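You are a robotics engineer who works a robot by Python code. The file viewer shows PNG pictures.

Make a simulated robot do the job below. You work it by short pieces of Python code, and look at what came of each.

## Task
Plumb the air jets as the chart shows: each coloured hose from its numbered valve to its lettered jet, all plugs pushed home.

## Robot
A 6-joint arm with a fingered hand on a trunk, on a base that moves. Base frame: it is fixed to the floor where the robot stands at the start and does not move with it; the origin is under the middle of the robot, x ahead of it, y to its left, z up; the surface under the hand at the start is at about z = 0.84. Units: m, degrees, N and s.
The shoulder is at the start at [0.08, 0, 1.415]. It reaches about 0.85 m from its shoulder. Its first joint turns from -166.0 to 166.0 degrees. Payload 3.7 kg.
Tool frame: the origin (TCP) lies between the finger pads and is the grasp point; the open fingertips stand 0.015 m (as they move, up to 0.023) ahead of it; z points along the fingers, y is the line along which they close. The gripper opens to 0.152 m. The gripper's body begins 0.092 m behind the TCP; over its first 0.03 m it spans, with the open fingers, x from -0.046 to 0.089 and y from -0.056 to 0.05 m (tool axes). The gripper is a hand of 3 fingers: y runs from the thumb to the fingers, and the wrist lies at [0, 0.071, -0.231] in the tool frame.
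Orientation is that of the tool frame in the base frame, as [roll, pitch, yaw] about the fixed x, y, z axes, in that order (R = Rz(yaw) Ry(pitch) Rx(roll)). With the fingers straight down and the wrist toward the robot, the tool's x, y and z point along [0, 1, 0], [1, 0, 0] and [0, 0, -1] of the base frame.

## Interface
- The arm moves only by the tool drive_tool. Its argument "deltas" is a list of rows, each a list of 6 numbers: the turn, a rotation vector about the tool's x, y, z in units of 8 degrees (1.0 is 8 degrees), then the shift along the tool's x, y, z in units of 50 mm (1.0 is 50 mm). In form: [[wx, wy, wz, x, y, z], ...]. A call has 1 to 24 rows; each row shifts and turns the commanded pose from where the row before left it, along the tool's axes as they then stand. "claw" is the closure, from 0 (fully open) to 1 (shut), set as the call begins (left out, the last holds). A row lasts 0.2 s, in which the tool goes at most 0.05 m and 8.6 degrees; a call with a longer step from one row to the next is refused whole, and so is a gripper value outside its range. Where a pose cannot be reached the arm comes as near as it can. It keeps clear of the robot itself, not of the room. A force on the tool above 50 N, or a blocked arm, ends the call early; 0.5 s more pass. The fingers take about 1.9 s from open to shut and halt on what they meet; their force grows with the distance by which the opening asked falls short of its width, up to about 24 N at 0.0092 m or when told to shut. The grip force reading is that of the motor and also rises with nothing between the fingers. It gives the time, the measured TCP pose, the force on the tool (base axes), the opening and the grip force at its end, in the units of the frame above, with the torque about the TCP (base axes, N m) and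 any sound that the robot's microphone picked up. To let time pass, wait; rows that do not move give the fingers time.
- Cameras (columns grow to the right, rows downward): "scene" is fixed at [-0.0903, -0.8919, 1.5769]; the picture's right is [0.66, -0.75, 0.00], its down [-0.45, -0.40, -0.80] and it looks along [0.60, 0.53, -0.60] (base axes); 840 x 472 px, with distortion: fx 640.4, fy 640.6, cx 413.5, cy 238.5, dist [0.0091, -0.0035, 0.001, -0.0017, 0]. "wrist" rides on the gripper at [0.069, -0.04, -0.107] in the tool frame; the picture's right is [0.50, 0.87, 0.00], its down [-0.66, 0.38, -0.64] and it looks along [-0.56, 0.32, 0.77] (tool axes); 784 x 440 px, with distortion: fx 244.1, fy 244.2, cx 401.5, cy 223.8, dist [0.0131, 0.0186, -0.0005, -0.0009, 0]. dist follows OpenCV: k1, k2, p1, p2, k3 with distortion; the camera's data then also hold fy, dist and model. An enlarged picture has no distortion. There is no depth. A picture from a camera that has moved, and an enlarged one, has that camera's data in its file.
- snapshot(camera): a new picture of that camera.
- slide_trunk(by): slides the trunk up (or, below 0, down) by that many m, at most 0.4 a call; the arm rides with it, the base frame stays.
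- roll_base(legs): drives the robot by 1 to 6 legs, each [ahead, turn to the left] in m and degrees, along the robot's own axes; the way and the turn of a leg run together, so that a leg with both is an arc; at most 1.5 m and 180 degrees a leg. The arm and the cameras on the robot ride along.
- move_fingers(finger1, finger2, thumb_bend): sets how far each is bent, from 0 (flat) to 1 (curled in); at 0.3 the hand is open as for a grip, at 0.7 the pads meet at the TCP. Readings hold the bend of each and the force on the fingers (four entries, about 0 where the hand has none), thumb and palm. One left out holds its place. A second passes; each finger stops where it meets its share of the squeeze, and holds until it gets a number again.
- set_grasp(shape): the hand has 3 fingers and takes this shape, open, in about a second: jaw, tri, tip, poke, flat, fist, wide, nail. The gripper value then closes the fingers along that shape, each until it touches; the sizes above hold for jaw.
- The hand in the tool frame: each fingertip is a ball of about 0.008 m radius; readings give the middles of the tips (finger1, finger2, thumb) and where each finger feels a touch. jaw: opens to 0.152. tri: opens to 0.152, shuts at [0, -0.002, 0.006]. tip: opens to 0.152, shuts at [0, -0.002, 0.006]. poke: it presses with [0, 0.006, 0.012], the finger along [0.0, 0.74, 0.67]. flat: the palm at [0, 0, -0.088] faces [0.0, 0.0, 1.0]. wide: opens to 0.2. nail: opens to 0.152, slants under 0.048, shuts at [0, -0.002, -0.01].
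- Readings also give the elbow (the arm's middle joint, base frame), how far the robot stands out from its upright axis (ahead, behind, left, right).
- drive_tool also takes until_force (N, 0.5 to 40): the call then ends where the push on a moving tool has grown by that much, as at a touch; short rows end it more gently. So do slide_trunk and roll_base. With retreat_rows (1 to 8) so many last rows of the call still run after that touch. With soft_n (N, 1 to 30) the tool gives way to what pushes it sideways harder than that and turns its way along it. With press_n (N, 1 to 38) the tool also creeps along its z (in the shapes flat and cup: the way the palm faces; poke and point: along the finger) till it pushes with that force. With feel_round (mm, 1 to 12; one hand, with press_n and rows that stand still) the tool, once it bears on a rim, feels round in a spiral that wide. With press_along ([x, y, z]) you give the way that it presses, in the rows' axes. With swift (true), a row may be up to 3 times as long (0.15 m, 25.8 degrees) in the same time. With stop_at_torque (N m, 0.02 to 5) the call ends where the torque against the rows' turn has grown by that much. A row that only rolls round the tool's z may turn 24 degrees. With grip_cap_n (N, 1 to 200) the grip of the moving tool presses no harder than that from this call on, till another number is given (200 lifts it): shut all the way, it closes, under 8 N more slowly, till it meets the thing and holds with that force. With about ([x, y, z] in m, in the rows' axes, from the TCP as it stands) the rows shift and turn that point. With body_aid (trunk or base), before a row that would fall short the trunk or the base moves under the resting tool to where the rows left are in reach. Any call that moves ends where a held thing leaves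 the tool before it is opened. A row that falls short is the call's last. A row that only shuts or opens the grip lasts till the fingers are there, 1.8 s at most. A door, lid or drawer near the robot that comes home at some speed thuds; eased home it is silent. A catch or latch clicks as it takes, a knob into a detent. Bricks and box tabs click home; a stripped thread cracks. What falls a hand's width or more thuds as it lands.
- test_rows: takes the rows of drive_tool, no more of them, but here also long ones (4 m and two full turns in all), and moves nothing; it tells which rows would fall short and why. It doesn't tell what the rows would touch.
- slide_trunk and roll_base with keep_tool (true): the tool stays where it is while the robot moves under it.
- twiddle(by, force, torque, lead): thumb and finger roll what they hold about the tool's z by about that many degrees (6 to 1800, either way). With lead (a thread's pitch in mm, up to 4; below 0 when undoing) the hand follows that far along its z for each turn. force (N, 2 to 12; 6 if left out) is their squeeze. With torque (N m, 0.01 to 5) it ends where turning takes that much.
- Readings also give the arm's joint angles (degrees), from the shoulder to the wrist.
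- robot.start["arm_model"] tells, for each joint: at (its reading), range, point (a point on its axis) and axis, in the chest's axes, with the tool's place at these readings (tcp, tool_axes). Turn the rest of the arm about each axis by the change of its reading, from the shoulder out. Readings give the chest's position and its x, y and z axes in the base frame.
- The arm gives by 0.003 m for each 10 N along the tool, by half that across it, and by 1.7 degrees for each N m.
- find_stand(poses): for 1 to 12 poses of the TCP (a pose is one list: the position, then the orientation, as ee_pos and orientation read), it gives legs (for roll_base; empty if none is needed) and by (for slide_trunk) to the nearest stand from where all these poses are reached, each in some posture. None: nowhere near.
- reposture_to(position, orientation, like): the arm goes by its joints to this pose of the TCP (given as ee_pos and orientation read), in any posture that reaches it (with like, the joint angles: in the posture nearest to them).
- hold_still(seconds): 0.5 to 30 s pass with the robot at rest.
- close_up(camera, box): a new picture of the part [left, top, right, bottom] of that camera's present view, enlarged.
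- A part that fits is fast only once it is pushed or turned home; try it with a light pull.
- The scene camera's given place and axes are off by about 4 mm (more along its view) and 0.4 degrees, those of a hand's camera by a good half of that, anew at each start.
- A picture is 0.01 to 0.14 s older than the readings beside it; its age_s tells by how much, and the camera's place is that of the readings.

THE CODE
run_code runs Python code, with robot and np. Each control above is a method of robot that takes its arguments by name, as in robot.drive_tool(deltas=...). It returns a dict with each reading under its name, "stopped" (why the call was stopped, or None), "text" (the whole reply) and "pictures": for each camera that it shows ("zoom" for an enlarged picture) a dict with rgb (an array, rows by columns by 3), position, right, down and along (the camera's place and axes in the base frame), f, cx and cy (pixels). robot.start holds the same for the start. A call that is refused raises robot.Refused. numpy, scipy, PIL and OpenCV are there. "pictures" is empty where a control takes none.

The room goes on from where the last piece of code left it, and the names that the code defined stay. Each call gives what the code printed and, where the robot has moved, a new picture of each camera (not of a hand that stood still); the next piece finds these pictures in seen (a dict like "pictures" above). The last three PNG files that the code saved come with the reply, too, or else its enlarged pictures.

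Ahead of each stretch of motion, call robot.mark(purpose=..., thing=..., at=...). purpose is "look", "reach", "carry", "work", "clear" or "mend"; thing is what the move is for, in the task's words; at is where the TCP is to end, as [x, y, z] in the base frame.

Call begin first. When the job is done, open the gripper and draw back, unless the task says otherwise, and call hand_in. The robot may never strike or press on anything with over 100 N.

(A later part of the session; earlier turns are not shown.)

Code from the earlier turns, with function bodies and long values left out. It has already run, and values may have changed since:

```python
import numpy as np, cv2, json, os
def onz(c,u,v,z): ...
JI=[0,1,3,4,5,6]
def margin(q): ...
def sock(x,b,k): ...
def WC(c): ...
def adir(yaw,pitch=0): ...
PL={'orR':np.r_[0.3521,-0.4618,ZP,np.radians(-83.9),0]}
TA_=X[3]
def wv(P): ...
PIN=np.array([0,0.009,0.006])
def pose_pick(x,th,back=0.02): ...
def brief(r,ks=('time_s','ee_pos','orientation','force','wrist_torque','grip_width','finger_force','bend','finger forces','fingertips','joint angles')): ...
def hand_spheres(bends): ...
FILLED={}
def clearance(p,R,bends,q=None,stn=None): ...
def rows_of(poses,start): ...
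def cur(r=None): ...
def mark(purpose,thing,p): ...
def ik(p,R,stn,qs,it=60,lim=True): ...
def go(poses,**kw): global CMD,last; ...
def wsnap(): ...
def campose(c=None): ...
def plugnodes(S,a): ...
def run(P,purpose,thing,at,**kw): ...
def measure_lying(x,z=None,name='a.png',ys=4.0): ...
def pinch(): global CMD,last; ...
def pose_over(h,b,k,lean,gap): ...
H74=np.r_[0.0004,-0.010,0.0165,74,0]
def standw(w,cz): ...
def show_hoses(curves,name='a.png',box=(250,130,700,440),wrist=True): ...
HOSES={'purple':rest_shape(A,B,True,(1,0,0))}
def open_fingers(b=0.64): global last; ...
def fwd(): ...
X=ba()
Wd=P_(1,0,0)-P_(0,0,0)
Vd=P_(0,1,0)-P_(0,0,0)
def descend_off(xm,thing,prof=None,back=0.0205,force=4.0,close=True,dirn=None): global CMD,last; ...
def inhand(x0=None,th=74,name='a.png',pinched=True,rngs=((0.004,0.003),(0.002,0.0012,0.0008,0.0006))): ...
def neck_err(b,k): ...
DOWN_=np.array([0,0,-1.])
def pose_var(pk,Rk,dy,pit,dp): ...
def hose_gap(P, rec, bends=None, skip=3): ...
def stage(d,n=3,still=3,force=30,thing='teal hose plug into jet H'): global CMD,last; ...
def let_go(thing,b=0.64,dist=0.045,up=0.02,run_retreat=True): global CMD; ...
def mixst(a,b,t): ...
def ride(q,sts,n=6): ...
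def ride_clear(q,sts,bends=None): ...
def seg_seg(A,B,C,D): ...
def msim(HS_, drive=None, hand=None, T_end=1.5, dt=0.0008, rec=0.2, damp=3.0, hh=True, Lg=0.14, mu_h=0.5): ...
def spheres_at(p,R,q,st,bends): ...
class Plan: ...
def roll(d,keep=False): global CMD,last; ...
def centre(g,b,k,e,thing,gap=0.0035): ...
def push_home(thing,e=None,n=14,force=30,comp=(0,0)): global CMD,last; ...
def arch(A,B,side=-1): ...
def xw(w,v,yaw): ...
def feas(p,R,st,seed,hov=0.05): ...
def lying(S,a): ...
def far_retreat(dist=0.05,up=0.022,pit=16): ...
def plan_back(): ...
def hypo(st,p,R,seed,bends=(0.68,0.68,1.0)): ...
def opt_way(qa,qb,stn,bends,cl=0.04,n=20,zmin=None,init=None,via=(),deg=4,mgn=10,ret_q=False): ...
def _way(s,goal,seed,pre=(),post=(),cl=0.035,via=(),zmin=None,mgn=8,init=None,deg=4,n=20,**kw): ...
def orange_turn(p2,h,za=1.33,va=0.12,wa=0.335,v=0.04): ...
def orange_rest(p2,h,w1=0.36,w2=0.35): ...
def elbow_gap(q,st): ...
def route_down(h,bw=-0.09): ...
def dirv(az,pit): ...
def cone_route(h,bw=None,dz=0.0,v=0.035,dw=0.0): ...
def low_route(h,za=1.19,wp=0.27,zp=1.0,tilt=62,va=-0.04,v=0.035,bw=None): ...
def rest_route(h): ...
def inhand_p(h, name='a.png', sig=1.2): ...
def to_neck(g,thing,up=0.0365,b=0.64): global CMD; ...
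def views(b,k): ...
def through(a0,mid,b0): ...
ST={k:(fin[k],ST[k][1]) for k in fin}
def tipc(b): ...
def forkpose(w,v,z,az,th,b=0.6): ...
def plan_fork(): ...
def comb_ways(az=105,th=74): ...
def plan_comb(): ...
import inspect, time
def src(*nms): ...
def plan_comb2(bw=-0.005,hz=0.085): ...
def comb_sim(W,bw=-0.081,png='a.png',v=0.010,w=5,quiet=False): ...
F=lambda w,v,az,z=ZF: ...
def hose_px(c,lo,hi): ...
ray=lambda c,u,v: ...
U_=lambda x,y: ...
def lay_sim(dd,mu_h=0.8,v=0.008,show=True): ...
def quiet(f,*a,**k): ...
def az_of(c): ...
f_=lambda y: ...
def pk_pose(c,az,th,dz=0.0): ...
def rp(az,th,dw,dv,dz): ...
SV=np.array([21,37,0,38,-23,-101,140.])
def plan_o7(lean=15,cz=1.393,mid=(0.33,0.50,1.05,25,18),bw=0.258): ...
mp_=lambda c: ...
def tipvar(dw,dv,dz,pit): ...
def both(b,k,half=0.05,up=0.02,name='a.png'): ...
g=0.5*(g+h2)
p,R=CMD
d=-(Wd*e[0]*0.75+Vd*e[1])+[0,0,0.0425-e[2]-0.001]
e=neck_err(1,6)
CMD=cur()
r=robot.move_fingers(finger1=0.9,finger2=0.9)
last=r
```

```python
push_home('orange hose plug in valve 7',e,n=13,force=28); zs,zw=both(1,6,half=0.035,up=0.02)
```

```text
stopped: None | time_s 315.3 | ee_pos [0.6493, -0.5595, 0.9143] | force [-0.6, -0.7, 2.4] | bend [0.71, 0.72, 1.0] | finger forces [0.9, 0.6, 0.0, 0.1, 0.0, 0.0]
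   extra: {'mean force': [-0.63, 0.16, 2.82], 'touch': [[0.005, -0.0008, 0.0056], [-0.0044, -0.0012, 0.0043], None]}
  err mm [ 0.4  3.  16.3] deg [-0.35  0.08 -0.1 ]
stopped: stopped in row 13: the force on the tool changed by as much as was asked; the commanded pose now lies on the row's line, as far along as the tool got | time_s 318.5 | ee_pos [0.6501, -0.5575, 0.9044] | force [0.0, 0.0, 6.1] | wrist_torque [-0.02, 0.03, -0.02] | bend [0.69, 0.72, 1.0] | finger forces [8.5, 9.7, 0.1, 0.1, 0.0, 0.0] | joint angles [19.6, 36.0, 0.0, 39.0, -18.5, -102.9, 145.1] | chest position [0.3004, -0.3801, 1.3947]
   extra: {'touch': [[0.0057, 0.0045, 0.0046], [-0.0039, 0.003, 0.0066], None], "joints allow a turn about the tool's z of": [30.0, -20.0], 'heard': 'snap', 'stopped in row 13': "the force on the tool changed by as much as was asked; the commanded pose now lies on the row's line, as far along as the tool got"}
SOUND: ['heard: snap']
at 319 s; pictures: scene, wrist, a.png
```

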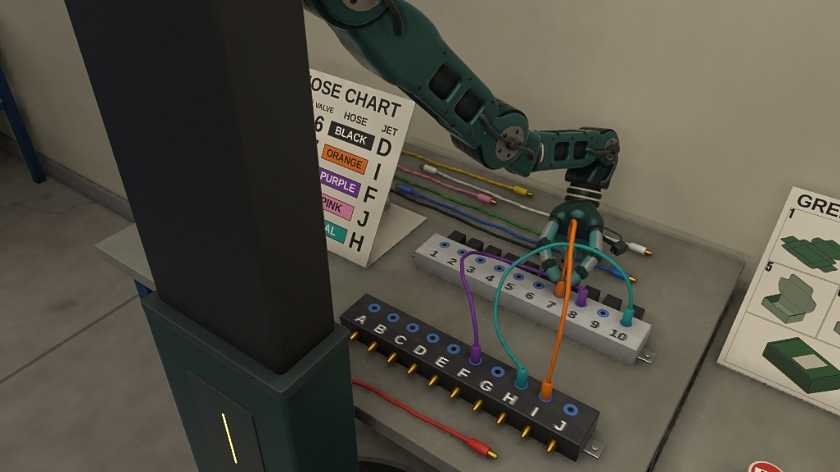

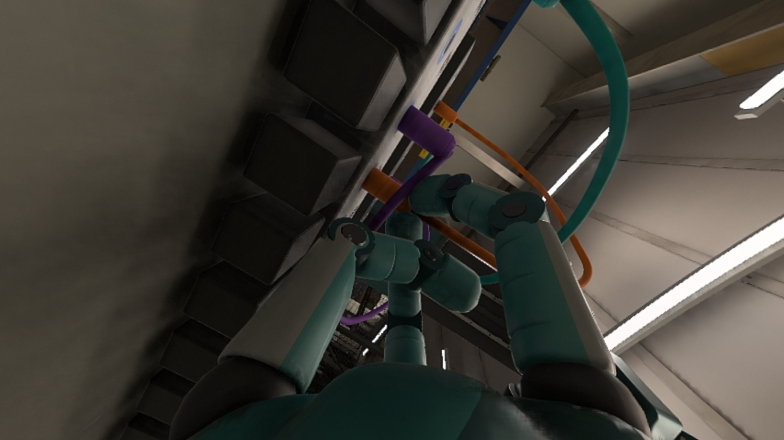

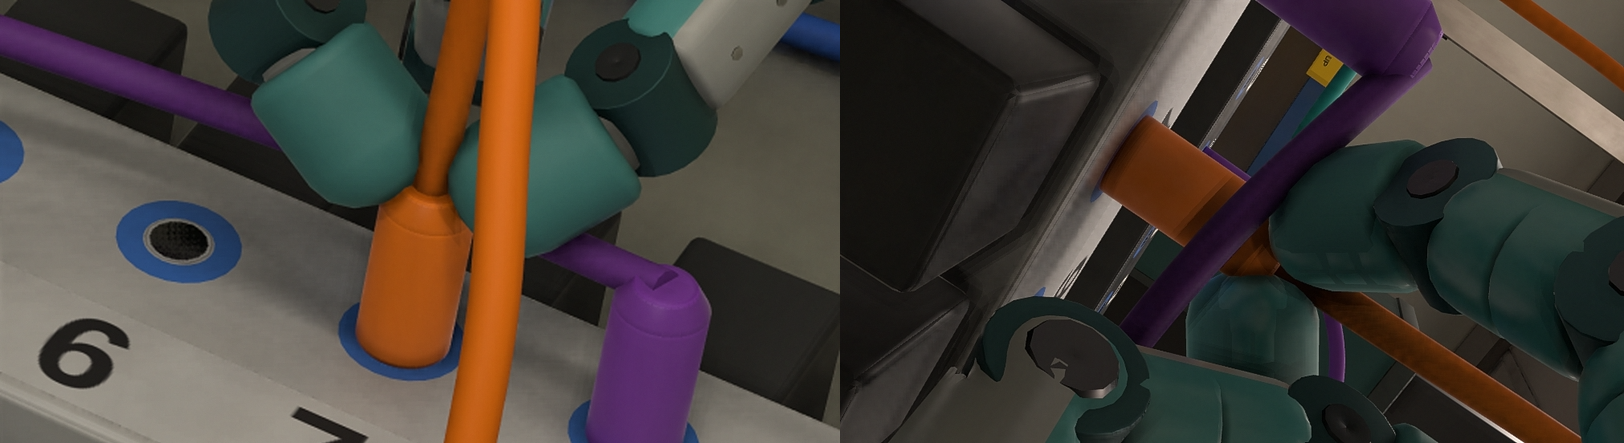

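```python
let_go('orange hose plug in valve 7',run_retreat=False); FILLED[(1,6)]='orange'
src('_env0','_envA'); print(PL.keys()); 
for k in ('pink','yellow','white','green','blue','black'): print(k,[ (np.round(wv(x[:3]),3),round(np.degrees(x[3]-TA_)%360)) for x in (PL[k] if isinstance(PL[k],(list,tuple)) else [PL[k]])] if k in PL else None)
print(list(PL.items())[:3])
```

```text
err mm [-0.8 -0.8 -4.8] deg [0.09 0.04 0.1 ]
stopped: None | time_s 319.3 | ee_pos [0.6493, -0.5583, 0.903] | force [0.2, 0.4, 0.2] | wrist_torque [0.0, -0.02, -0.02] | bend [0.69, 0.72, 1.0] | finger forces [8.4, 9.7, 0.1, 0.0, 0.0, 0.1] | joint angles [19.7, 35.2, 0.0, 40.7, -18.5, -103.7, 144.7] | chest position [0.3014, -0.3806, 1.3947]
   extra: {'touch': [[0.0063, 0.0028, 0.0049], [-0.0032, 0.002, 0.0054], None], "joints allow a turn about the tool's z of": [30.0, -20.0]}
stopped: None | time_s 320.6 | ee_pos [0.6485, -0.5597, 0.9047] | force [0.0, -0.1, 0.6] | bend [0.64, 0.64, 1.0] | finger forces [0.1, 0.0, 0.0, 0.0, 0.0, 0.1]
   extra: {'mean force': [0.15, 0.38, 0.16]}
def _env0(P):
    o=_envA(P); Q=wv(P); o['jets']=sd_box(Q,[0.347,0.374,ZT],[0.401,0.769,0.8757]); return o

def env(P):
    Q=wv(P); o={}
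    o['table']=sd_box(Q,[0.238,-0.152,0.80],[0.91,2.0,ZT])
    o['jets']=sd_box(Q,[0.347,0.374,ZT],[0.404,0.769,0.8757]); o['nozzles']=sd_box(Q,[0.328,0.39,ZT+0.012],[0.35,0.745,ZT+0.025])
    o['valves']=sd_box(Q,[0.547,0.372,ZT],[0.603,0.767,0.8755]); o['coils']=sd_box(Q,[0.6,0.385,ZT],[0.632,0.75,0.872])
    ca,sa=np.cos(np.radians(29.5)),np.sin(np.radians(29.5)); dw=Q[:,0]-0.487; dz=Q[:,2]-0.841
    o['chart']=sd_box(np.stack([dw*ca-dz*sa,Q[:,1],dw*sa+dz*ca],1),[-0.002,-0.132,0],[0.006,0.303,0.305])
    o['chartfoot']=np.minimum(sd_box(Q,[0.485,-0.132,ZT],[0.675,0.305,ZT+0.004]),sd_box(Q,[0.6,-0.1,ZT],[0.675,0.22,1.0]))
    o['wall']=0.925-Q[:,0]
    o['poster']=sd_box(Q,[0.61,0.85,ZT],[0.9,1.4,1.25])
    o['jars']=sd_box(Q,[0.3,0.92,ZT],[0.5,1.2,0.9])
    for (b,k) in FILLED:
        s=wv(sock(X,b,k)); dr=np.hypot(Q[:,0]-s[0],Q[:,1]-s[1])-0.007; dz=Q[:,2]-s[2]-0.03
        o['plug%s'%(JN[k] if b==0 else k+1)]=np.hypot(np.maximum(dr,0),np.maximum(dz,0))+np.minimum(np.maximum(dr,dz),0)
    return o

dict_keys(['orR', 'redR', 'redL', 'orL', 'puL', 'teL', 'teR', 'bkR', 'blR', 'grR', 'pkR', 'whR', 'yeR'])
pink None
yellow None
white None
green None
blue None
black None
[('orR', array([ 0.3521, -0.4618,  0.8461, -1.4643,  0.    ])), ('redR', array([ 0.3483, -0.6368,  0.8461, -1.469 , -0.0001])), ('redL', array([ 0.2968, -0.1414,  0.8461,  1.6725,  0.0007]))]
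at 321 s; pictures: scene, wrist
```

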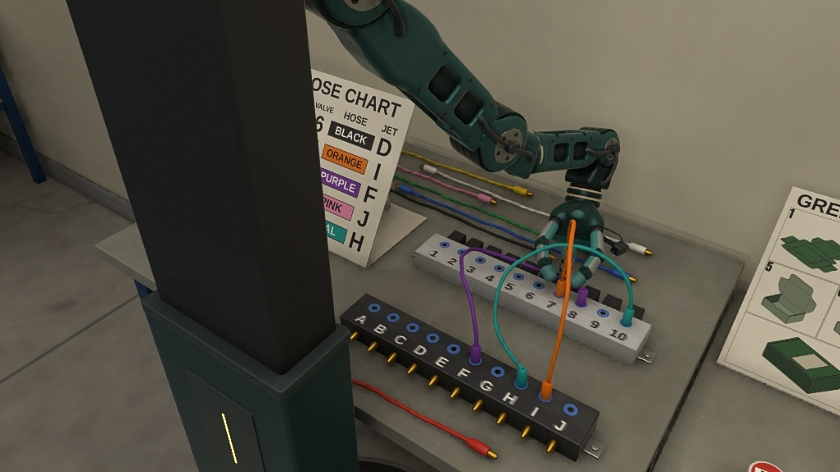

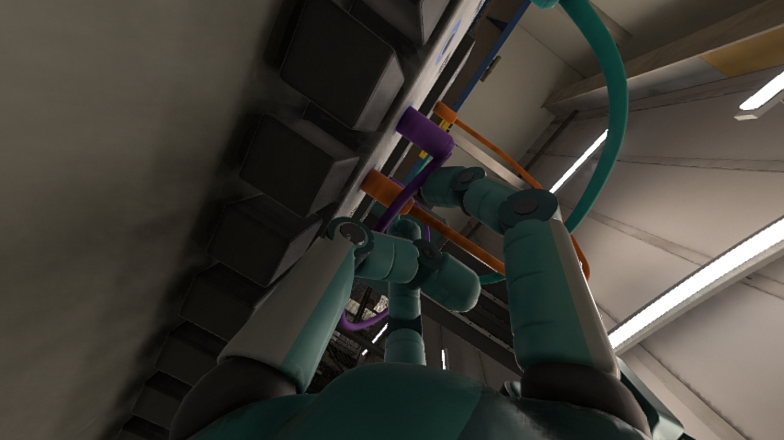

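```python
a0=plugnodes(wv(sock(X,0,8)),DOWN_); b0=plugnodes(wv(sock(X,1,6)),DOWN_)[::-1]
mid=np.array([[0.383,0.695,0.96],[0.42,0.678,1.04],[0.485,0.655,1.072],[0.55,0.632,1.04],[0.581,0.624,0.96]])
Qo=through(a0,mid,b0)
Qp=ST['purple'][0].copy(); Qp[-8:-3,0]+=np.array([0.004,0.006,0.008,0.008,0.005])
ST['orange']=(Qo,(1,1)); ST['purple']=(Qp,(1,1))
fin,rec=msim(ST,T_end=3.0)
show_hoses([(Qo,(0,255,255)),(fin['orange'],(255,128,0)),(fin['purple'],(255,255,0)),(fin['teal'],(255,255,255))],name='b.png',box=(400,190,680,410))
SR=np.array([-20,20,0,60,-75,-95,-80.])
for k in ('pkR','yeR','bkR','whR','grR','blR'):
    x=PL[k]; print(k,np.round(wv(x[:3]),3),round(np.degrees(x[3]-TA_)%360))
    pk_,Rk_=pose_pick(x,74,0.0185)
    for bw in (0.261,0.22,0.18):
        for cz in (1.30,1.34,1.38,1.42,1.46):
            st=standw(bw,cz); m,q=feas(pk_,Rk_,st,SR,hov=0.03)
            if m>2:
                c=clearance(pk_,Rk_,[.64,.64,1],q,st); print('   ',bw,cz,m,np.round(q[JI]),{k_:(round(float(v[0]),3),v[1]) for k_,v in c.items() if v[0]<0.03 and k_!='table'})
```

```text
len 0.440
  touches: {'teal/orange': (0.0, 3.0), 'purple/orange': (0.0, 3.0)} T 0.0 
pkR [0.793 0.377 0.846] 269
    0.261 1.38 7 [ -22.   37.   45.  -52. -104.  -71.] {'chart': (-0.044, 'fore')}
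    0.22 1.3 3 [ -21.   44.   49.  -55. -109.  -81.] {'chart': (-0.031, 'fore')}
    0.22 1.34 8 [ -21.   47.   35.  -52. -102.  -71.] {'chart': (-0.047, 'fore')}
yeR [0.862 0.423 0.846] 271
    0.261 1.3 10 [ -15.   47.   43.  -55. -101.  -83.] {'chart': (-0.017, 'upper'), 'wall': (0.004, 'f2.0')}
    0.261 1.34 6 [-15.  52.  24. -54. -93. -71.] {'chart': (0.001, 'upper'), 'wall': (0.004, 'f2.0')}
bkR [0.701 0.553 0.846] 269
    0.261 1.3 7 [  -1.   13.  103.  -59. -105. -111.] {'coils': (0.017, 'f1.1')}
    0.261 1.34 11 [  -1.   12.   96.  -58. -101. -104.] {'coils': (0.017, 'f1.1')}
    0.261 1.38 15 [ -1.  11.  88. -56. -96. -97.] {'coils': (0.017, 'f1.1')}
    0.261 1.42 20 [ -1.  11.  79. -56. -91. -90.] {'coils': (0.017, 'f1.1')}
    0.261 1.46 25 [ -1.  13.  68. -56. -86. -82.] {'coils': (0.017, 'f1.1')}
    0.22 1.3 9 [  -1.   20.   93.  -58. -103. -108.] {'coils': (0.017, 'f1.1')}
    0.22 1.34 13 [  -1.   18.   86.  -57.  -99. -101.] {'coils': (0.017, 'f1.1')}
    0.22 1.38 17 [ -1.  18.  78. -56. -94. -94.] {'coils': (0.017, 'f1.1')}
    0.22 1.42 22 [ -1.  19.  68. -56. -89. -87.] {'coils': (0.017, 'f1.1')}
    0.22 1.46 27 [ -1.  22.  55. -57. -83. -78.] {'coils': (0.017, 'f1.1')}
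    0.18 1.3 11 [  -1.   27.   82.  -58. -101. -105.] {'coils': (0.017, 'f1.1')}
    0.18 1.34 15 [ -1.  26.  74. -57. -96. -98.] {'coils': (0.017, 'f1.1')}
    0.18 1.38 20 [ -1.  26.  65. -56. -92. -90.] {'coils': (0.017, 'f1.1')}
    0.18 1.42 25 [ -1.  28.  53. -56. -86. -82.] {'coils': (0.017, 'f1.1')}
    0.18 1.46 15 [ -1.  33.  33. -58. -78. -70.] {'coils': (0.017, 'f1.1')}
whR [0.816 0.69  0.846] 269
    0.261 1.3 28 [  15.   37.   63.  -54.  -84. -106.] {'h_purple': (0.024, 'upper')}
    0.261 1.34 33 [ 15.  37.  54. -55. -78. -99.] {}
    0.261 1.38 22 [ 15.  40.  40. -57. -72. -89.] {}
    0.22 1.3 24 [ 14.  47.  42. -55. -79. -97.] {}
    0.22 1.34 3 [ 14.  53.  21. -59. -70. -84.] {}
grR [0.757 0.62  0.846] 270
    0.261 1.3 17 [   8.   23.   88.  -55.  -95. -112.] {'h_purple': (-0.003, 'upper')}
    0.261 1.34 21 [   8.   22.   81.  -55.  -90. -105.] {'h_purple': (0.014, 'upper')}
    0.261 1.38 26 [  8.  22.  72. -55. -85. -98.] {}
    0.261 1.42 31 [  8.  23.  61. -56. -80. -90.] {}
    0.261 1.46 29 [  8.  26.  47. -59. -74. -80.] {}
    0.22 1.3 19 [   7.   30.   76.  -55.  -92. -107.] {'h_purple': (0.003, 'upper')}
    0.22 1.34 24 [   7.   29.   68.  -55.  -88. -100.] {'h_purple': (0.029, 'upper')}
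    0.22 1.38 29 [  7.  30.  58. -56. -82. -93.] {}
    0.22 1.42 25 [  7.  33.  43. -58. -76. -83.] {}
    0.18 1.3 23 [   7.   38.   61.  -55.  -89. -101.] {'h_purple': (0.021, 'upper')}
    0.18 1.34 27 [  7.  39.  51. -56. -84. -94.] {}
    0.18 1.38 17 [  7.  42.  35. -58. -77. -83.] {}
blR [0.727 0.693 0.846] 270
    0.261 1.3 24 [  19.   21.   91.  -51.  -87. -119.] {'h_purple': (-0.03, 'upper')}
    0.261 1.34 29 [  19.   20.   84.  -52.  -82. -112.] {'h_purple': (-0.009, 'upper')}
    0.261 1.38 34 [  19.   19.   76.  -53.  -77. -106.] {'h_purple': (0.023, 'upper')}
    0.261 1.42 39 [ 19.  20.  66. -55. -72. -98.] {}
    0.261 1.46 34 [ 19.  23.  52. -59. -66. -88.] {}
    0.22 1.3 26 [  17.   28.   80.  -52.  -86. -114.] {'h_purple': (-0.026, 'upper')}
    0.22 1.34 31 [  17.   27.   72.  -53.  -81. -108.] {'h_purple': (0.003, 'upper')}
    0.22 1.38 36 [  17.   27.   63.  -55.  -75. -100.] {}
    0.22 1.42 32 [ 17.  29.  50. -57. -70. -91.] {}
    0.22 1.46 10 [ 17.  36.  28. -64. -62. -76.] {}
    0.18 1.3 28 [  16.   35.   67.  -53.  -83. -109.] {'h_purple': (-0.01, 'upper')}
    0.18 1.34 33 [  16.   35.   58.  -54.  -78. -102.] {'h_purple': (0.027, 'upper')}
    0.18 1.38 28 [ 16.  37.  46. -57. -72. -93.] {}
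at 321 s; pictures: b.png
```

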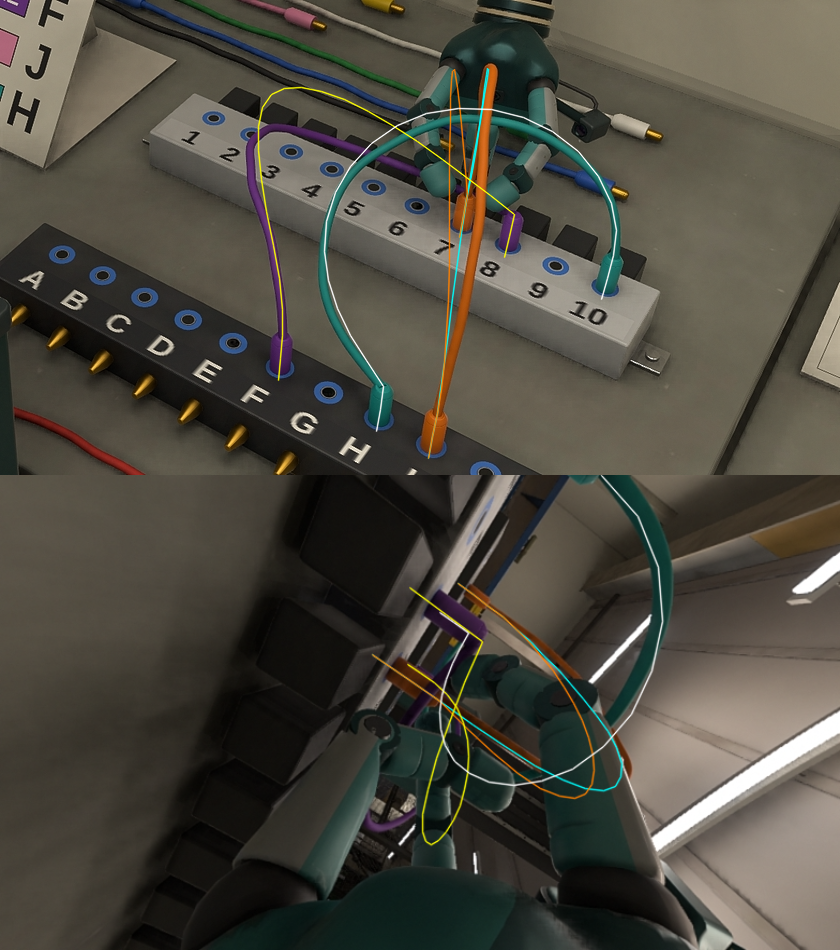

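```python
HOSES['orange']=0.5*(Qo+fin['orange']); ST['orange']=(fin['orange'],(1,1)); ST['purple']=(fin['purple'],(1,1)); ST['teal']=(fin['teal'],(1,1)); HOSES['purple']=fin['purple']
hN=np.array([0.0008,-0.0095,0.0134,74,0])
def vmarg(k,lean,st,seed):
    o=[]; q=seed
    for gap in (-0.012,0.012):
        pq=pose_over(hN,1,k,lean,gap); q,e=ik(pq[0],pq[1],st,q,it=25,lim=False)
        if e>1e-3: return -99,q
        o.append(min(margin(q),q[3]-20))
    return min(o),q
t0=time.time(); VM={}
for k in (0,1,2,3,4,5,8):
    row=[]
    for lean in (-5,0,5,10,15,20,30):
        best=(-99,)
        for bw in (0.20,0.23,0.262):
            for cz in np.arange(1.32,1.481,0.02):
                m,q=vmarg(k,lean,standw(bw,cz),SV)
                if m>best[0]: best=(round(m),bw,round(cz,2),int(q[5]),int(q[6]))
        row.append((lean,)+best); VM[(k,lean)]=best
    print(k+1,[tuple(float(x) if isinstance(x,np.floating) else x for x in r_) for r_ in row])
print(time.time()-t0)
def nb_clear(lean,b,gap):
    pq=pose_over(hN,1,4,lean,gap); S,N=hand_spheres([b,b,1]); Q=wv(S[:,:3]@pq[1].T+pq[0]); o=[]
    for k in (3,5):
        s=wv(sock(X,1,k)); dr=np.hypot(Q[:,0]-s[0],Q[:,1]-s[1])-0.007; dz=Q[:,2]-s[2]-0.03; o.append(round(float((np.hypot(np.maximum(dr,0),np.maximum(dz,0))+np.minimum(np.maximum(dr,dz),0)-S[:,3]).min()),4))
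    return o
for lean in (0,5,10,15,20,30): print(lean,nb_clear(lean,0.685,-0.006),nb_clear(lean,0.66,-0.005),nb_clear(lean,0.64,-0.005),nb_clear(lean,0.71,0.002))
```

```text
1 [(-5, -12, 0.2, 1.34, -116, 184), (0, -9, 0.2, 1.32, -122, 181), (5, -6, 0.2, 1.34, -116, 177), (10, -3, 0.2, 1.34, -117, 174), (15, -1, 0.23, 1.38, -114, 172), (20, 1, 0.262, 1.42, -110, 170), (30, 5, 0.23, 1.4, -110, 163)]
2 [(-5, -7, 0.262, 1.38, -120, 179), (0, -5, 0.262, 1.42, -109, 176), (5, -2, 0.262, 1.4, -115, 173), (10, 1, 0.23, 1.38, -114, 170), (15, 3, 0.262, 1.42, -110, 168), (20, 4, 0.262, 1.42, -110, 165), (30, 9, 0.262, 1.44, -106, 160)]
3 [(-5, -3, 0.262, 1.4, -114, 174), (0, 0, 0.262, 1.4, -114, 171), (5, 2, 0.23, 1.38, -112, 168), (10, 4, 0.262, 1.42, -109, 166), (15, 5, 0.262, 1.42, -109, 163), (20, 6, 0.23, 1.4, -109, 160), (30, 9, 0.262, 1.44, -106, 155)]
4 [(-5, 1, 0.262, 1.4, -111, 169), (0, 3, 0.262, 1.4, -112, 166), (5, 2, 0.262, 1.4, -113, 163), (10, 7, 0.262, 1.42, -107, 161), (15, 6, 0.262, 1.42, -108, 158), (20, 6, 0.23, 1.4, -108, 155), (30, 10, 0.262, 1.44, -105, 150)]
5 [(-5, 0, 0.262, 1.38, -114, 164), (0, 5, 0.262, 1.4, -109, 162), (5, 5, 0.262, 1.4, -110, 159), (10, 4, 0.262, 1.4, -111, 155), (15, 9, 0.262, 1.42, -106, 154), (20, 8, 0.262, 1.42, -107, 150), (30, 11, 0.262, 1.44, -103, 145)]
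6 [(-5, -1, 0.262, 1.36, -116, 159), (0, 4, 0.262, 1.38, -111, 157), (5, 2, 0.262, 1.38, -112, 154), (10, 7, 0.262, 1.4, -107, 152), (15, 6, 0.262, 1.4, -109, 148), (20, 10, 0.262, 1.42, -104, 146), (30, 14, 0.262, 1.44, -101, 141)]
9 [(-5, -99), (0, -99), (5, 2, 0.262, 1.32, -112, 140), (10, 5, 0.262, 1.34, -109, 138), (15, 7, 0.262, 1.36, -106, 136), (20, 7, 0.262, 1.36, -108, 131), (30, 14, 0.262, 1.4, -100, 126)]
5.2024126052856445
0 [0.0044, 0.0053] [0.0018, 0.0029] [-0.0002, 0.0011] [0.0096, 0.0104]
5 [0.002, 0.0077] [-0.0001, 0.0049] [-0.0014, 0.0025] [0.0076, 0.0124]
10 [-0.0003, 0.0099] [-0.0017, 0.007] [-0.0022, 0.004] [0.0059, 0.0142]
15 [-0.0023, 0.0119] [-0.003, 0.0091] [-0.0026, 0.0057] [0.0045, 0.016]
20 [-0.0038, 0.0139] [-0.0038, 0.0107] [-0.0026, 0.0075] [0.0033, 0.0178]
30 [-0.0047, 0.0177] [-0.0042, 0.0139] [-0.0025, 0.0106] [0.0018, 0.0213]
at 321 s; pictures: none, as the robot has not moved
```

```python
xb=PL['bkR'].copy(); pk_,Rk_=pose_pick(xb,74,0.0185)
def pick_way(x,seed,pre,hover=0.022,top=0.075,cl=0.035,pit=0,**kw):
    pk_,Rk_=pose_pick(x,74,0.0185); pl=Plan([.64,.64,1])
    pl.way(pose_var(pk_,Rk_,0,pit,np.array([0,0,top])),seed,pre=pre,post=[(pk_+[0,0,hover],Rk_,0.55)],cl=cl,v=0.048,w=8.2,**kw); return pl
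pl=pick_way(xb,SR,far_retreat(),zmin=0.92); pl.show(hN,2); print(pl.ok); fin=pl.sim(ST)
```

```text
rows 37 ikerr 0.0000 margin 6 (2, [19, 33, 60, -12, -109, 141]) max dq 9 end [0, 11, 90, -57, -97, -98] {'table': (0.0226, 'f1.tip', 36), 'coils': (0.0161, 'f3.0', 0), 'plug8': (0.0107, 'f1.tip', 0), 'plug7': (0.0052, 'f2.tip', 0), 'h_purple': (-0.0099, 'f2.tip', 0), 'h_orange': (0.0041, 'f2.tip', 0)}
0.0 [0.578 0.627 0.892] [ 0.01 -0.01 -1.  ] 15 [  20   35   41  -19 -104  145]
0.4 [0.605 0.62  0.902] [ 0.14 -0.05 -0.99] 15 [  19   33   53  -15 -107  143]
0.8 [0.638 0.62  0.911] [ 0.25 -0.12 -0.96] 22 [  18   32   62  -12 -108  137]
1.2 [0.653 0.636 0.908] [ 0.18 -0.19 -0.97] 36 [  16   31   63  -15 -107  123]
1.6 [0.668 0.652 0.907] [ 0.06 -0.23 -0.97] 50 [  14   29   64  -18 -106  109]
2.0 [0.682 0.665 0.907] [-0.08 -0.24 -0.97] 62 [  12   27   66  -22 -106   94]
2.4 [0.696 0.675 0.907] [-0.24 -0.21 -0.95] 74 [  11   25   68  -26 -106   79]
2.8 [0.71  0.681 0.908] [-0.4  -0.14 -0.9 ] 85 [  11   23   71  -30 -106   63]
3.2 [0.722 0.682 0.908] [-0.55 -0.04 -0.84] 95 [  10   21   74  -35 -107   46]
3.6 [0.732 0.679 0.908] [-0.66  0.08 -0.74] 104 [  10   19   77  -39 -107   30]
4.0 [0.74  0.671 0.908] [-0.74  0.22 -0.63] 112 [   9   17   80  -43 -107   12]
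4.4 [0.744 0.66  0.908] [-0.77  0.38 -0.51] 118 [   9   16   84  -47 -107   -5]
4.8 [0.745 0.646 0.909] [-0.76  0.53 -0.38] 124 [   8   14   87  -51 -107  -23]
5.2 [0.743 0.629 0.91 ] [-0.69  0.68 -0.26] 127 [   7   14   90  -54 -106  -41]
5.6 [0.737 0.612 0.912] [-0.58  0.8  -0.15] 128 [   6   13   93  -56 -105  -58]
6.0 [0.728 0.594 0.915] [-0.42  0.9  -0.07] 125 [   4   13   96  -58 -105  -74]
6.4 [0.716 0.575 0.918] [-0.24  0.97 -0.02] 115 [   2   13   98  -58 -104  -90]
6.8 [0.704 0.559 0.917] [-0.07  1.    0.  ] 95 [   0   12   99  -58 -103 -104]
7.2 [0.7   0.554 0.882] [-0.02  1.    0.  ] 89 [   0   11   93  -57  -98 -101]
7.9 [0.7   0.554 0.868] [-0.02  1.   -0.  ] 89 [  0  11  90 -57 -97 -98]
True
  touches: {'teal/orange': (0.0, 9.4), 'purple/orange': (0.0, 9.4), 'purple/f2.1': (0.0, 0.0), 'purple/f2.tip': (0.0, 0.4), 'purple/f1.tip': (0.0, 0.0)} T 7.9
at 321 s; pictures: a.png
```

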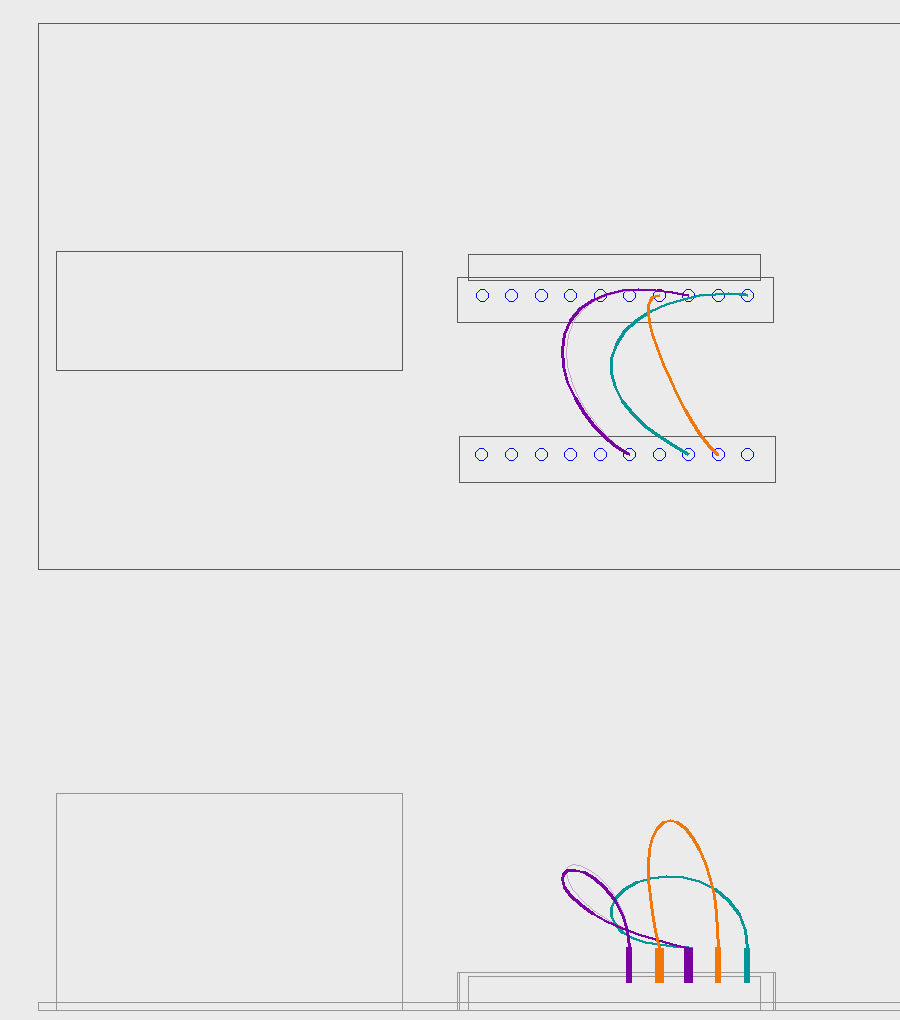

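```python
def run_all(P,purpose,thing,at,**kw):
    rows=rows_of(P,CMD)
    if len(rows)<=24: return run(P,purpose,thing,at,**kw)
    idx=np.unique(np.r_[np.round(np.linspace(0,len(P)-1,24)).astype(int)]); t=robot.test_rows(deltas=rows_of([P[i] for i in idx],CMD))['text']
    if not t.startswith('every'): print(t); raise RuntimeError('short')
    mark(purpose,thing,at); return go(P,**kw)
run_all(pl.steps[0][1],'reach','black hose plug',pk_)
xm=measure_lying(xb)
```

```text
err mm [0.1 0.7 0.7] deg [ 0.42 -0.26  0.19]
stopped: None | time_s 329.2 | ee_pos [0.7531, -0.4658, 0.879] | force [-0.8, -0.2, -0.3] | wrist_torque [0.01, -0.03, 0.0] | bend [0.64, 0.64, 1.0] | finger forces [0.1, 0.0, 0.0, 0.1, 0.0, 0.1] | joint angles [-0.4, 10.6, 0.0, 90.6, -56.1, -96.7, -98.5] | chest position [0.3013, -0.3808, 1.3948]
   extra: {"joints allow a turn about the tool's z of": [30.0, -70.0]}
plug [0.7002 0.5529 0.8466] yaw -90.4 shift mm [-0.7 -0.1  0.5] [96] 0.086
at 329 s; pictures: scene, wrist, a.png
```

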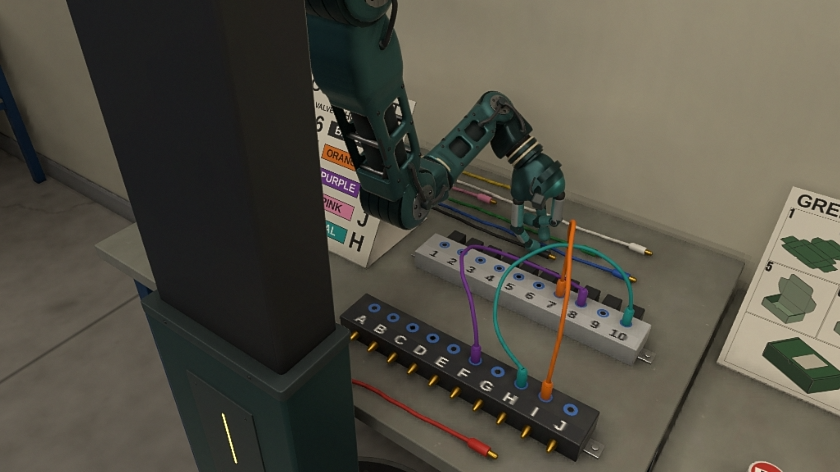

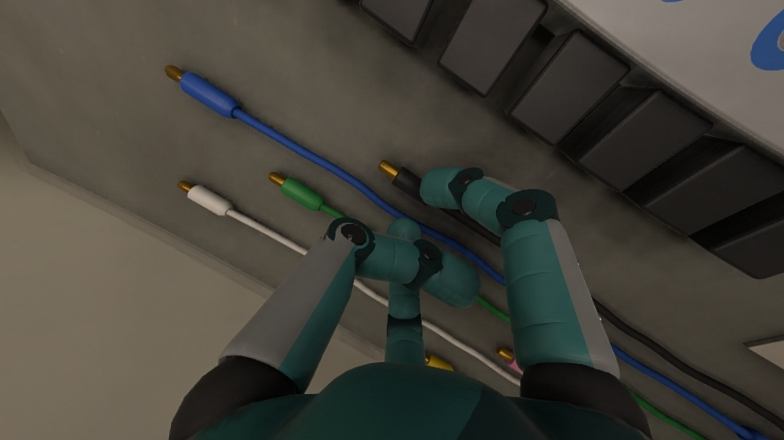

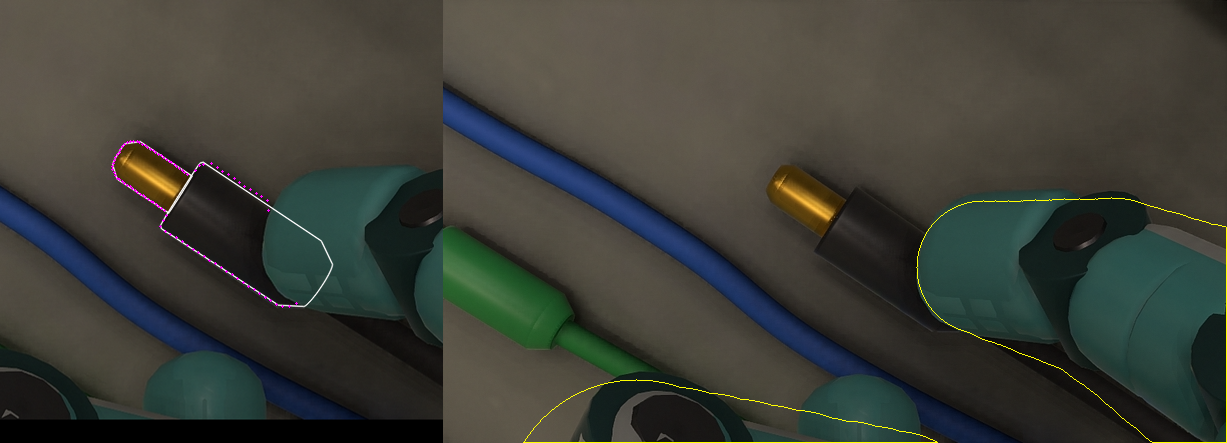

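```python
def lane(col_lo,col_hi,vs,wr,cam=None):
    c=cam or WC(wsnap()); m=hose_px(c,col_lo,col_hi); ys,xs=np.nonzero(m)
    Pw=np.array([wv(onz(c,float(x_),float(y_),0.8425)) for x_,y_ in zip(xs[::3],ys[::3])]); Pw=Pw[(Pw[:,0]>wr[0])&(Pw[:,0]<wr[1])]
    return [(v_,round(float(np.median(Pw[np.abs(Pw[:,1]-v_)<0.004,0])),4)) for v_ in vs if (np.abs(Pw[:,1]-v_)<0.004).sum()>1]
print(lane((100,120,40),(120,255,255),np.round(np.arange(0.48,0.58,0.01),2),(0.69,0.76)))
```

```text
[(np.float64(0.48), 0.7247), (np.float64(0.49), 0.7248), (np.float64(0.5), 0.7255), (np.float64(0.51), 0.7269), (np.float64(0.52), 0.727), (np.float64(0.53), 0.7272), (np.float64(0.54), 0.7289), (np.float64(0.55), 0.7282), (np.float64(0.56), 0.7269), (np.float64(0.57), 0.7254)]
at 329 s; pictures: none, as the robot has not moved
```

```python
descend_off(xm,'black hose plug',back=0.0185); h=inhand(H74)
```

```text
delta mm [ -0.8   2.8 -21.7]
  err mm [1.  0.3 5.7] deg [ 0.54 -0.45  0.29]
stopped: stopped in row 10: the force on the tool changed by as much as was asked; the commanded pose now lies on the row's line, as far along as the tool got | time_s 331.7 | ee_pos [0.7535, -0.469, 0.859] | force [1.1, 0.5, 1.4] | wrist_torque [0.0, 0.01, 0.03] | bend [0.64, 0.64, 1.0] | finger forces [1.4, 0.1, 0.0, 0.0, 0.1, 0.0] | joint angles [0.0, 10.5, 0.0, 86.4, -55.7, -94.0, -95.2] | chest position [0.3011, -0.3808, 1.3947]
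   extra: {'touch': [[0.0142, 0.0144, 0.0161], None, None], "joints allow a turn about the tool's z of": [40.0, -70.0], 'stopped in row 10': "the force on the tool changed by as much as was asked; the commanded pose now lies on the row's line, as far along as the tool got"}
  above pick height mm 2.2 lateral [ 0.2 -0.1]
stopped: None | time_s 333.0 | ee_pos [0.7517, -0.4679, 0.8601] | force [0.8, -0.6, 2.2] | bend [0.64, 0.72, 1.0] | finger forces [13.6, 10.2, 0.0, 0.0, 0.0, 0.0] | fingertips [[0.017, 0.0102, 0.0071], [-0.0069, 0.0043, 0.0], [-0.0005, 0.029, -0.0402]]
   extra: {'mean force': [-0.16, 0.25, 3.1], 'touch': [[0.0119, 0.0114, 0.0109], [-0.0013, 0.0053, 0.0087], None]}
in hand: shoulder [ 0.     -0.0051  0.0201] theta 51.5 skew -16.2 pinch back 0.0190 x 0.0053 out 0.0023 [43] med 0.472 tipmid 0.0051
at 333 s; pictures: scene, wrist, a.png
```

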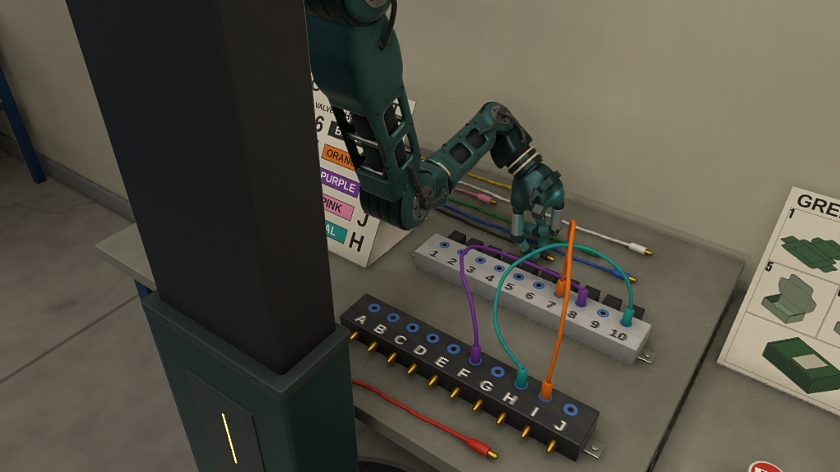

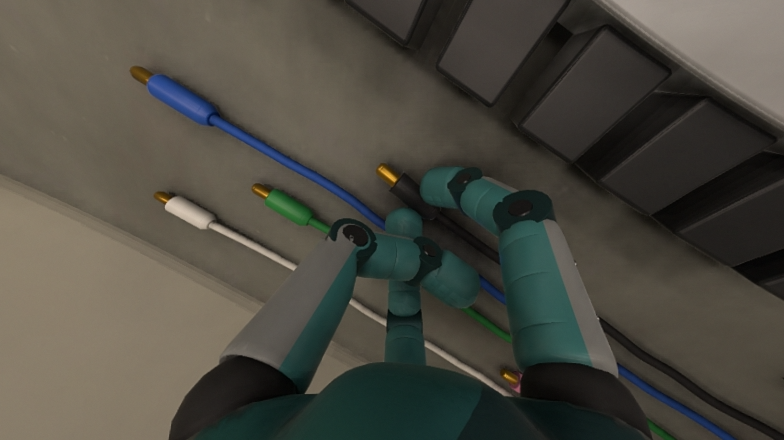

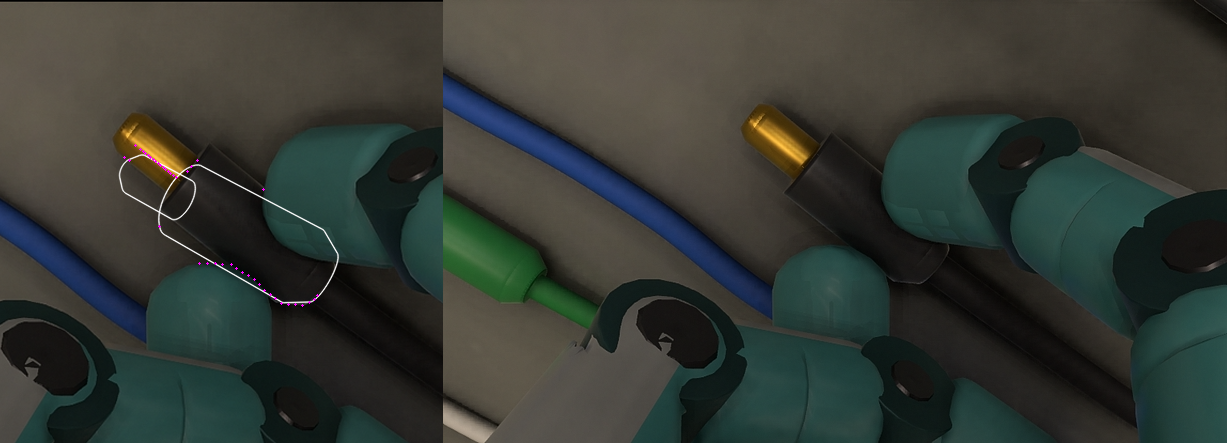

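```python
mark('mend','black hose plug',cur()[0]); open_fingers(0.645); CMD=cur(); p,R=CMD
go([(p+[0,0,0.0008]-Wd*0.001,R),(p+[0,0,0.0012]-Wd*0.002,R)])
x0=xm.copy(); x0[:3]-=Wd*0.006; x1=measure_lying(x0,ys=10)
pc,Rc=campose(); print('pinch point rel. plug',wv(pc+Rc@(PIN+[0.0006,0,0])-(x1[:3]-adir(x1[3])*0.0185))*1000)
```

```text
stopped: None | time_s 334.3 | ee_pos [0.7517, -0.468, 0.8588] | force [-0.9, 0.0, 1.5] | bend [0.64, 0.64, 1.0] | finger forces [1.8, 0.1, 0.1, 0.0, 0.1, 0.0]
   extra: {'mean force': [-0.01, 0.25, 0.89], 'touch': [[0.013, 0.0131, 0.0162], None, None]}
  err mm [ 0.1  0.6 -1.2] deg [ 0.11 -0.09  0.1 ]
stopped: None | time_s 335.2 | ee_pos [0.7498, -0.4676, 0.8588] | force [-0.5, -0.3, 1.3] | wrist_torque [-0.01, 0.0, 0.01] | bend [0.63, 0.64, 1.0] | finger forces [1.1, 0.0, 0.0, 0.1, 0.1, 0.0] | joint angles [-0.1, 9.9, 0.0, 87.3, -55.8, -94.2, -95.4] | chest position [0.301, -0.3807, 1.3948]
   extra: {'touch': [[0.0147, 0.0149, 0.0157], None, None], "joints allow a turn about the tool's z of": [30.0, -70.0]}
plug [0.6979 0.5532 0.8466] yaw -92.1 shift mm [ 3.7  0.1 -0. ] [113] 0.099
pinch point rel. plug [-1.1713 -0.7373  3.2724]
at 335 s; pictures: scene, wrist, a.png
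```

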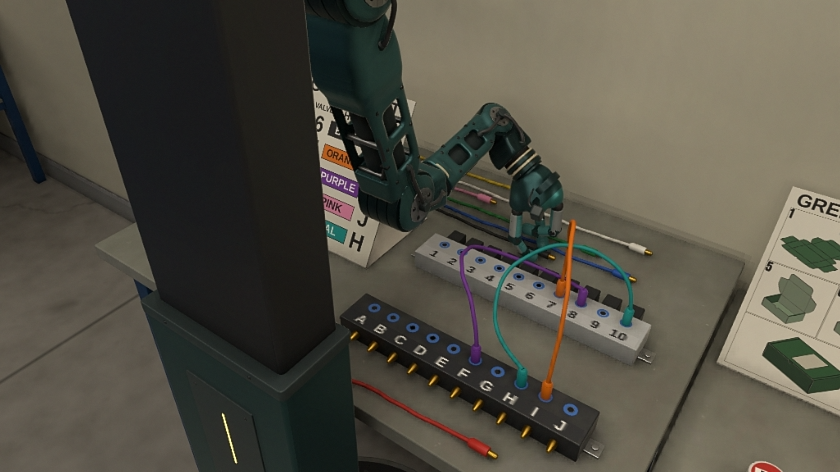

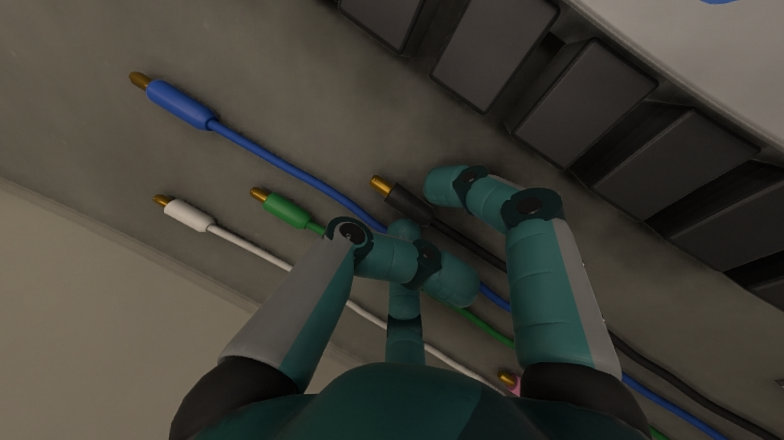

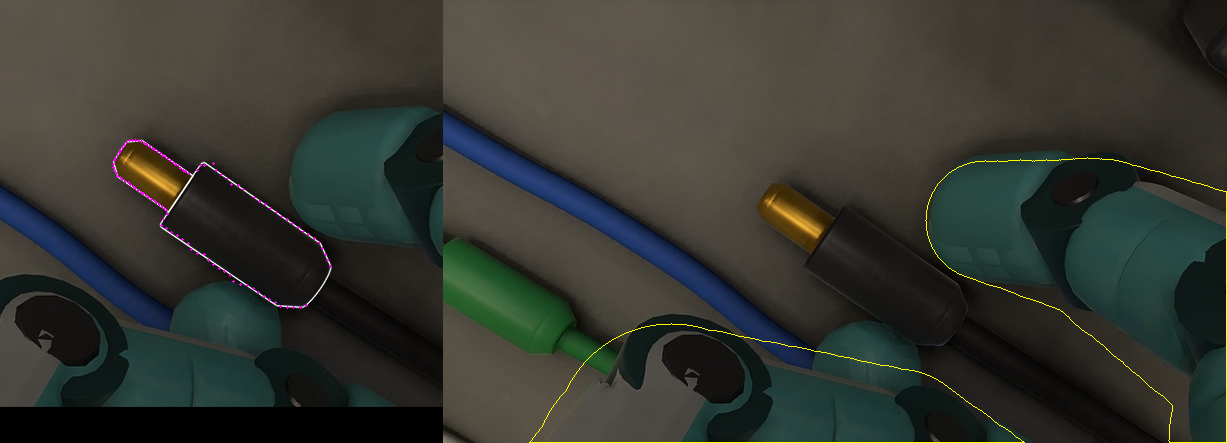

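```python
p,R=CMD; go([(p+[0,0,0.001]+Wd*0.0005,R)])
if max(last['finger forces'][:2])>0.5: p,R=CMD; go([(p+[0,0,0.0007],R)])
pinch(); h=inhand(H74)
```

```text
err mm [-0.4 -0.7 -1.7] deg [ 0.11 -0.09  0.1 ]
stopped: None | time_s 335.9 | ee_pos [0.7498, -0.4689, 0.8593] | force [0.2, 0.9, 0.0] | wrist_torque [0.0, -0.02, -0.01] | bend [0.65, 0.64, 1.0] | finger forces [0.1, 0.0, 0.1, 0.0, 0.0, 0.0] | joint angles [0.0, 10.0, 0.0, 87.4, -55.8, -94.3, -95.6] | chest position [0.3012, -0.3808, 1.3947]
   extra: {"joints allow a turn about the tool's z of": [30.0, -70.0]}
stopped: None | time_s 337.0 | ee_pos [0.7498, -0.4689, 0.8592] | force [-0.8, 0.3, -0.1] | bend [0.69, 0.69, 1.0] | finger forces [10.4, 10.6, 0.0, 0.0, 0.1, 0.0] | fingertips [[0.0106, 0.0056, 0.0041], [-0.0119, 0.0065, 0.0043], [0.0005, 0.0295, -0.0437]]
   extra: {'mean force': [0.1, 0.01, 0.29], 'touch': [[0.0055, 0.0078, 0.01], [-0.0063, 0.0084, 0.0102], None]}
in hand: shoulder [ 0.0002 -0.0084  0.0149] theta 73.5 skew -1.1 pinch back 0.0192 x 0.0006 out 0.0036 [92] med 0.134 tipmid -0.0007
at 337 s; pictures: scene, wrist, a.png
```

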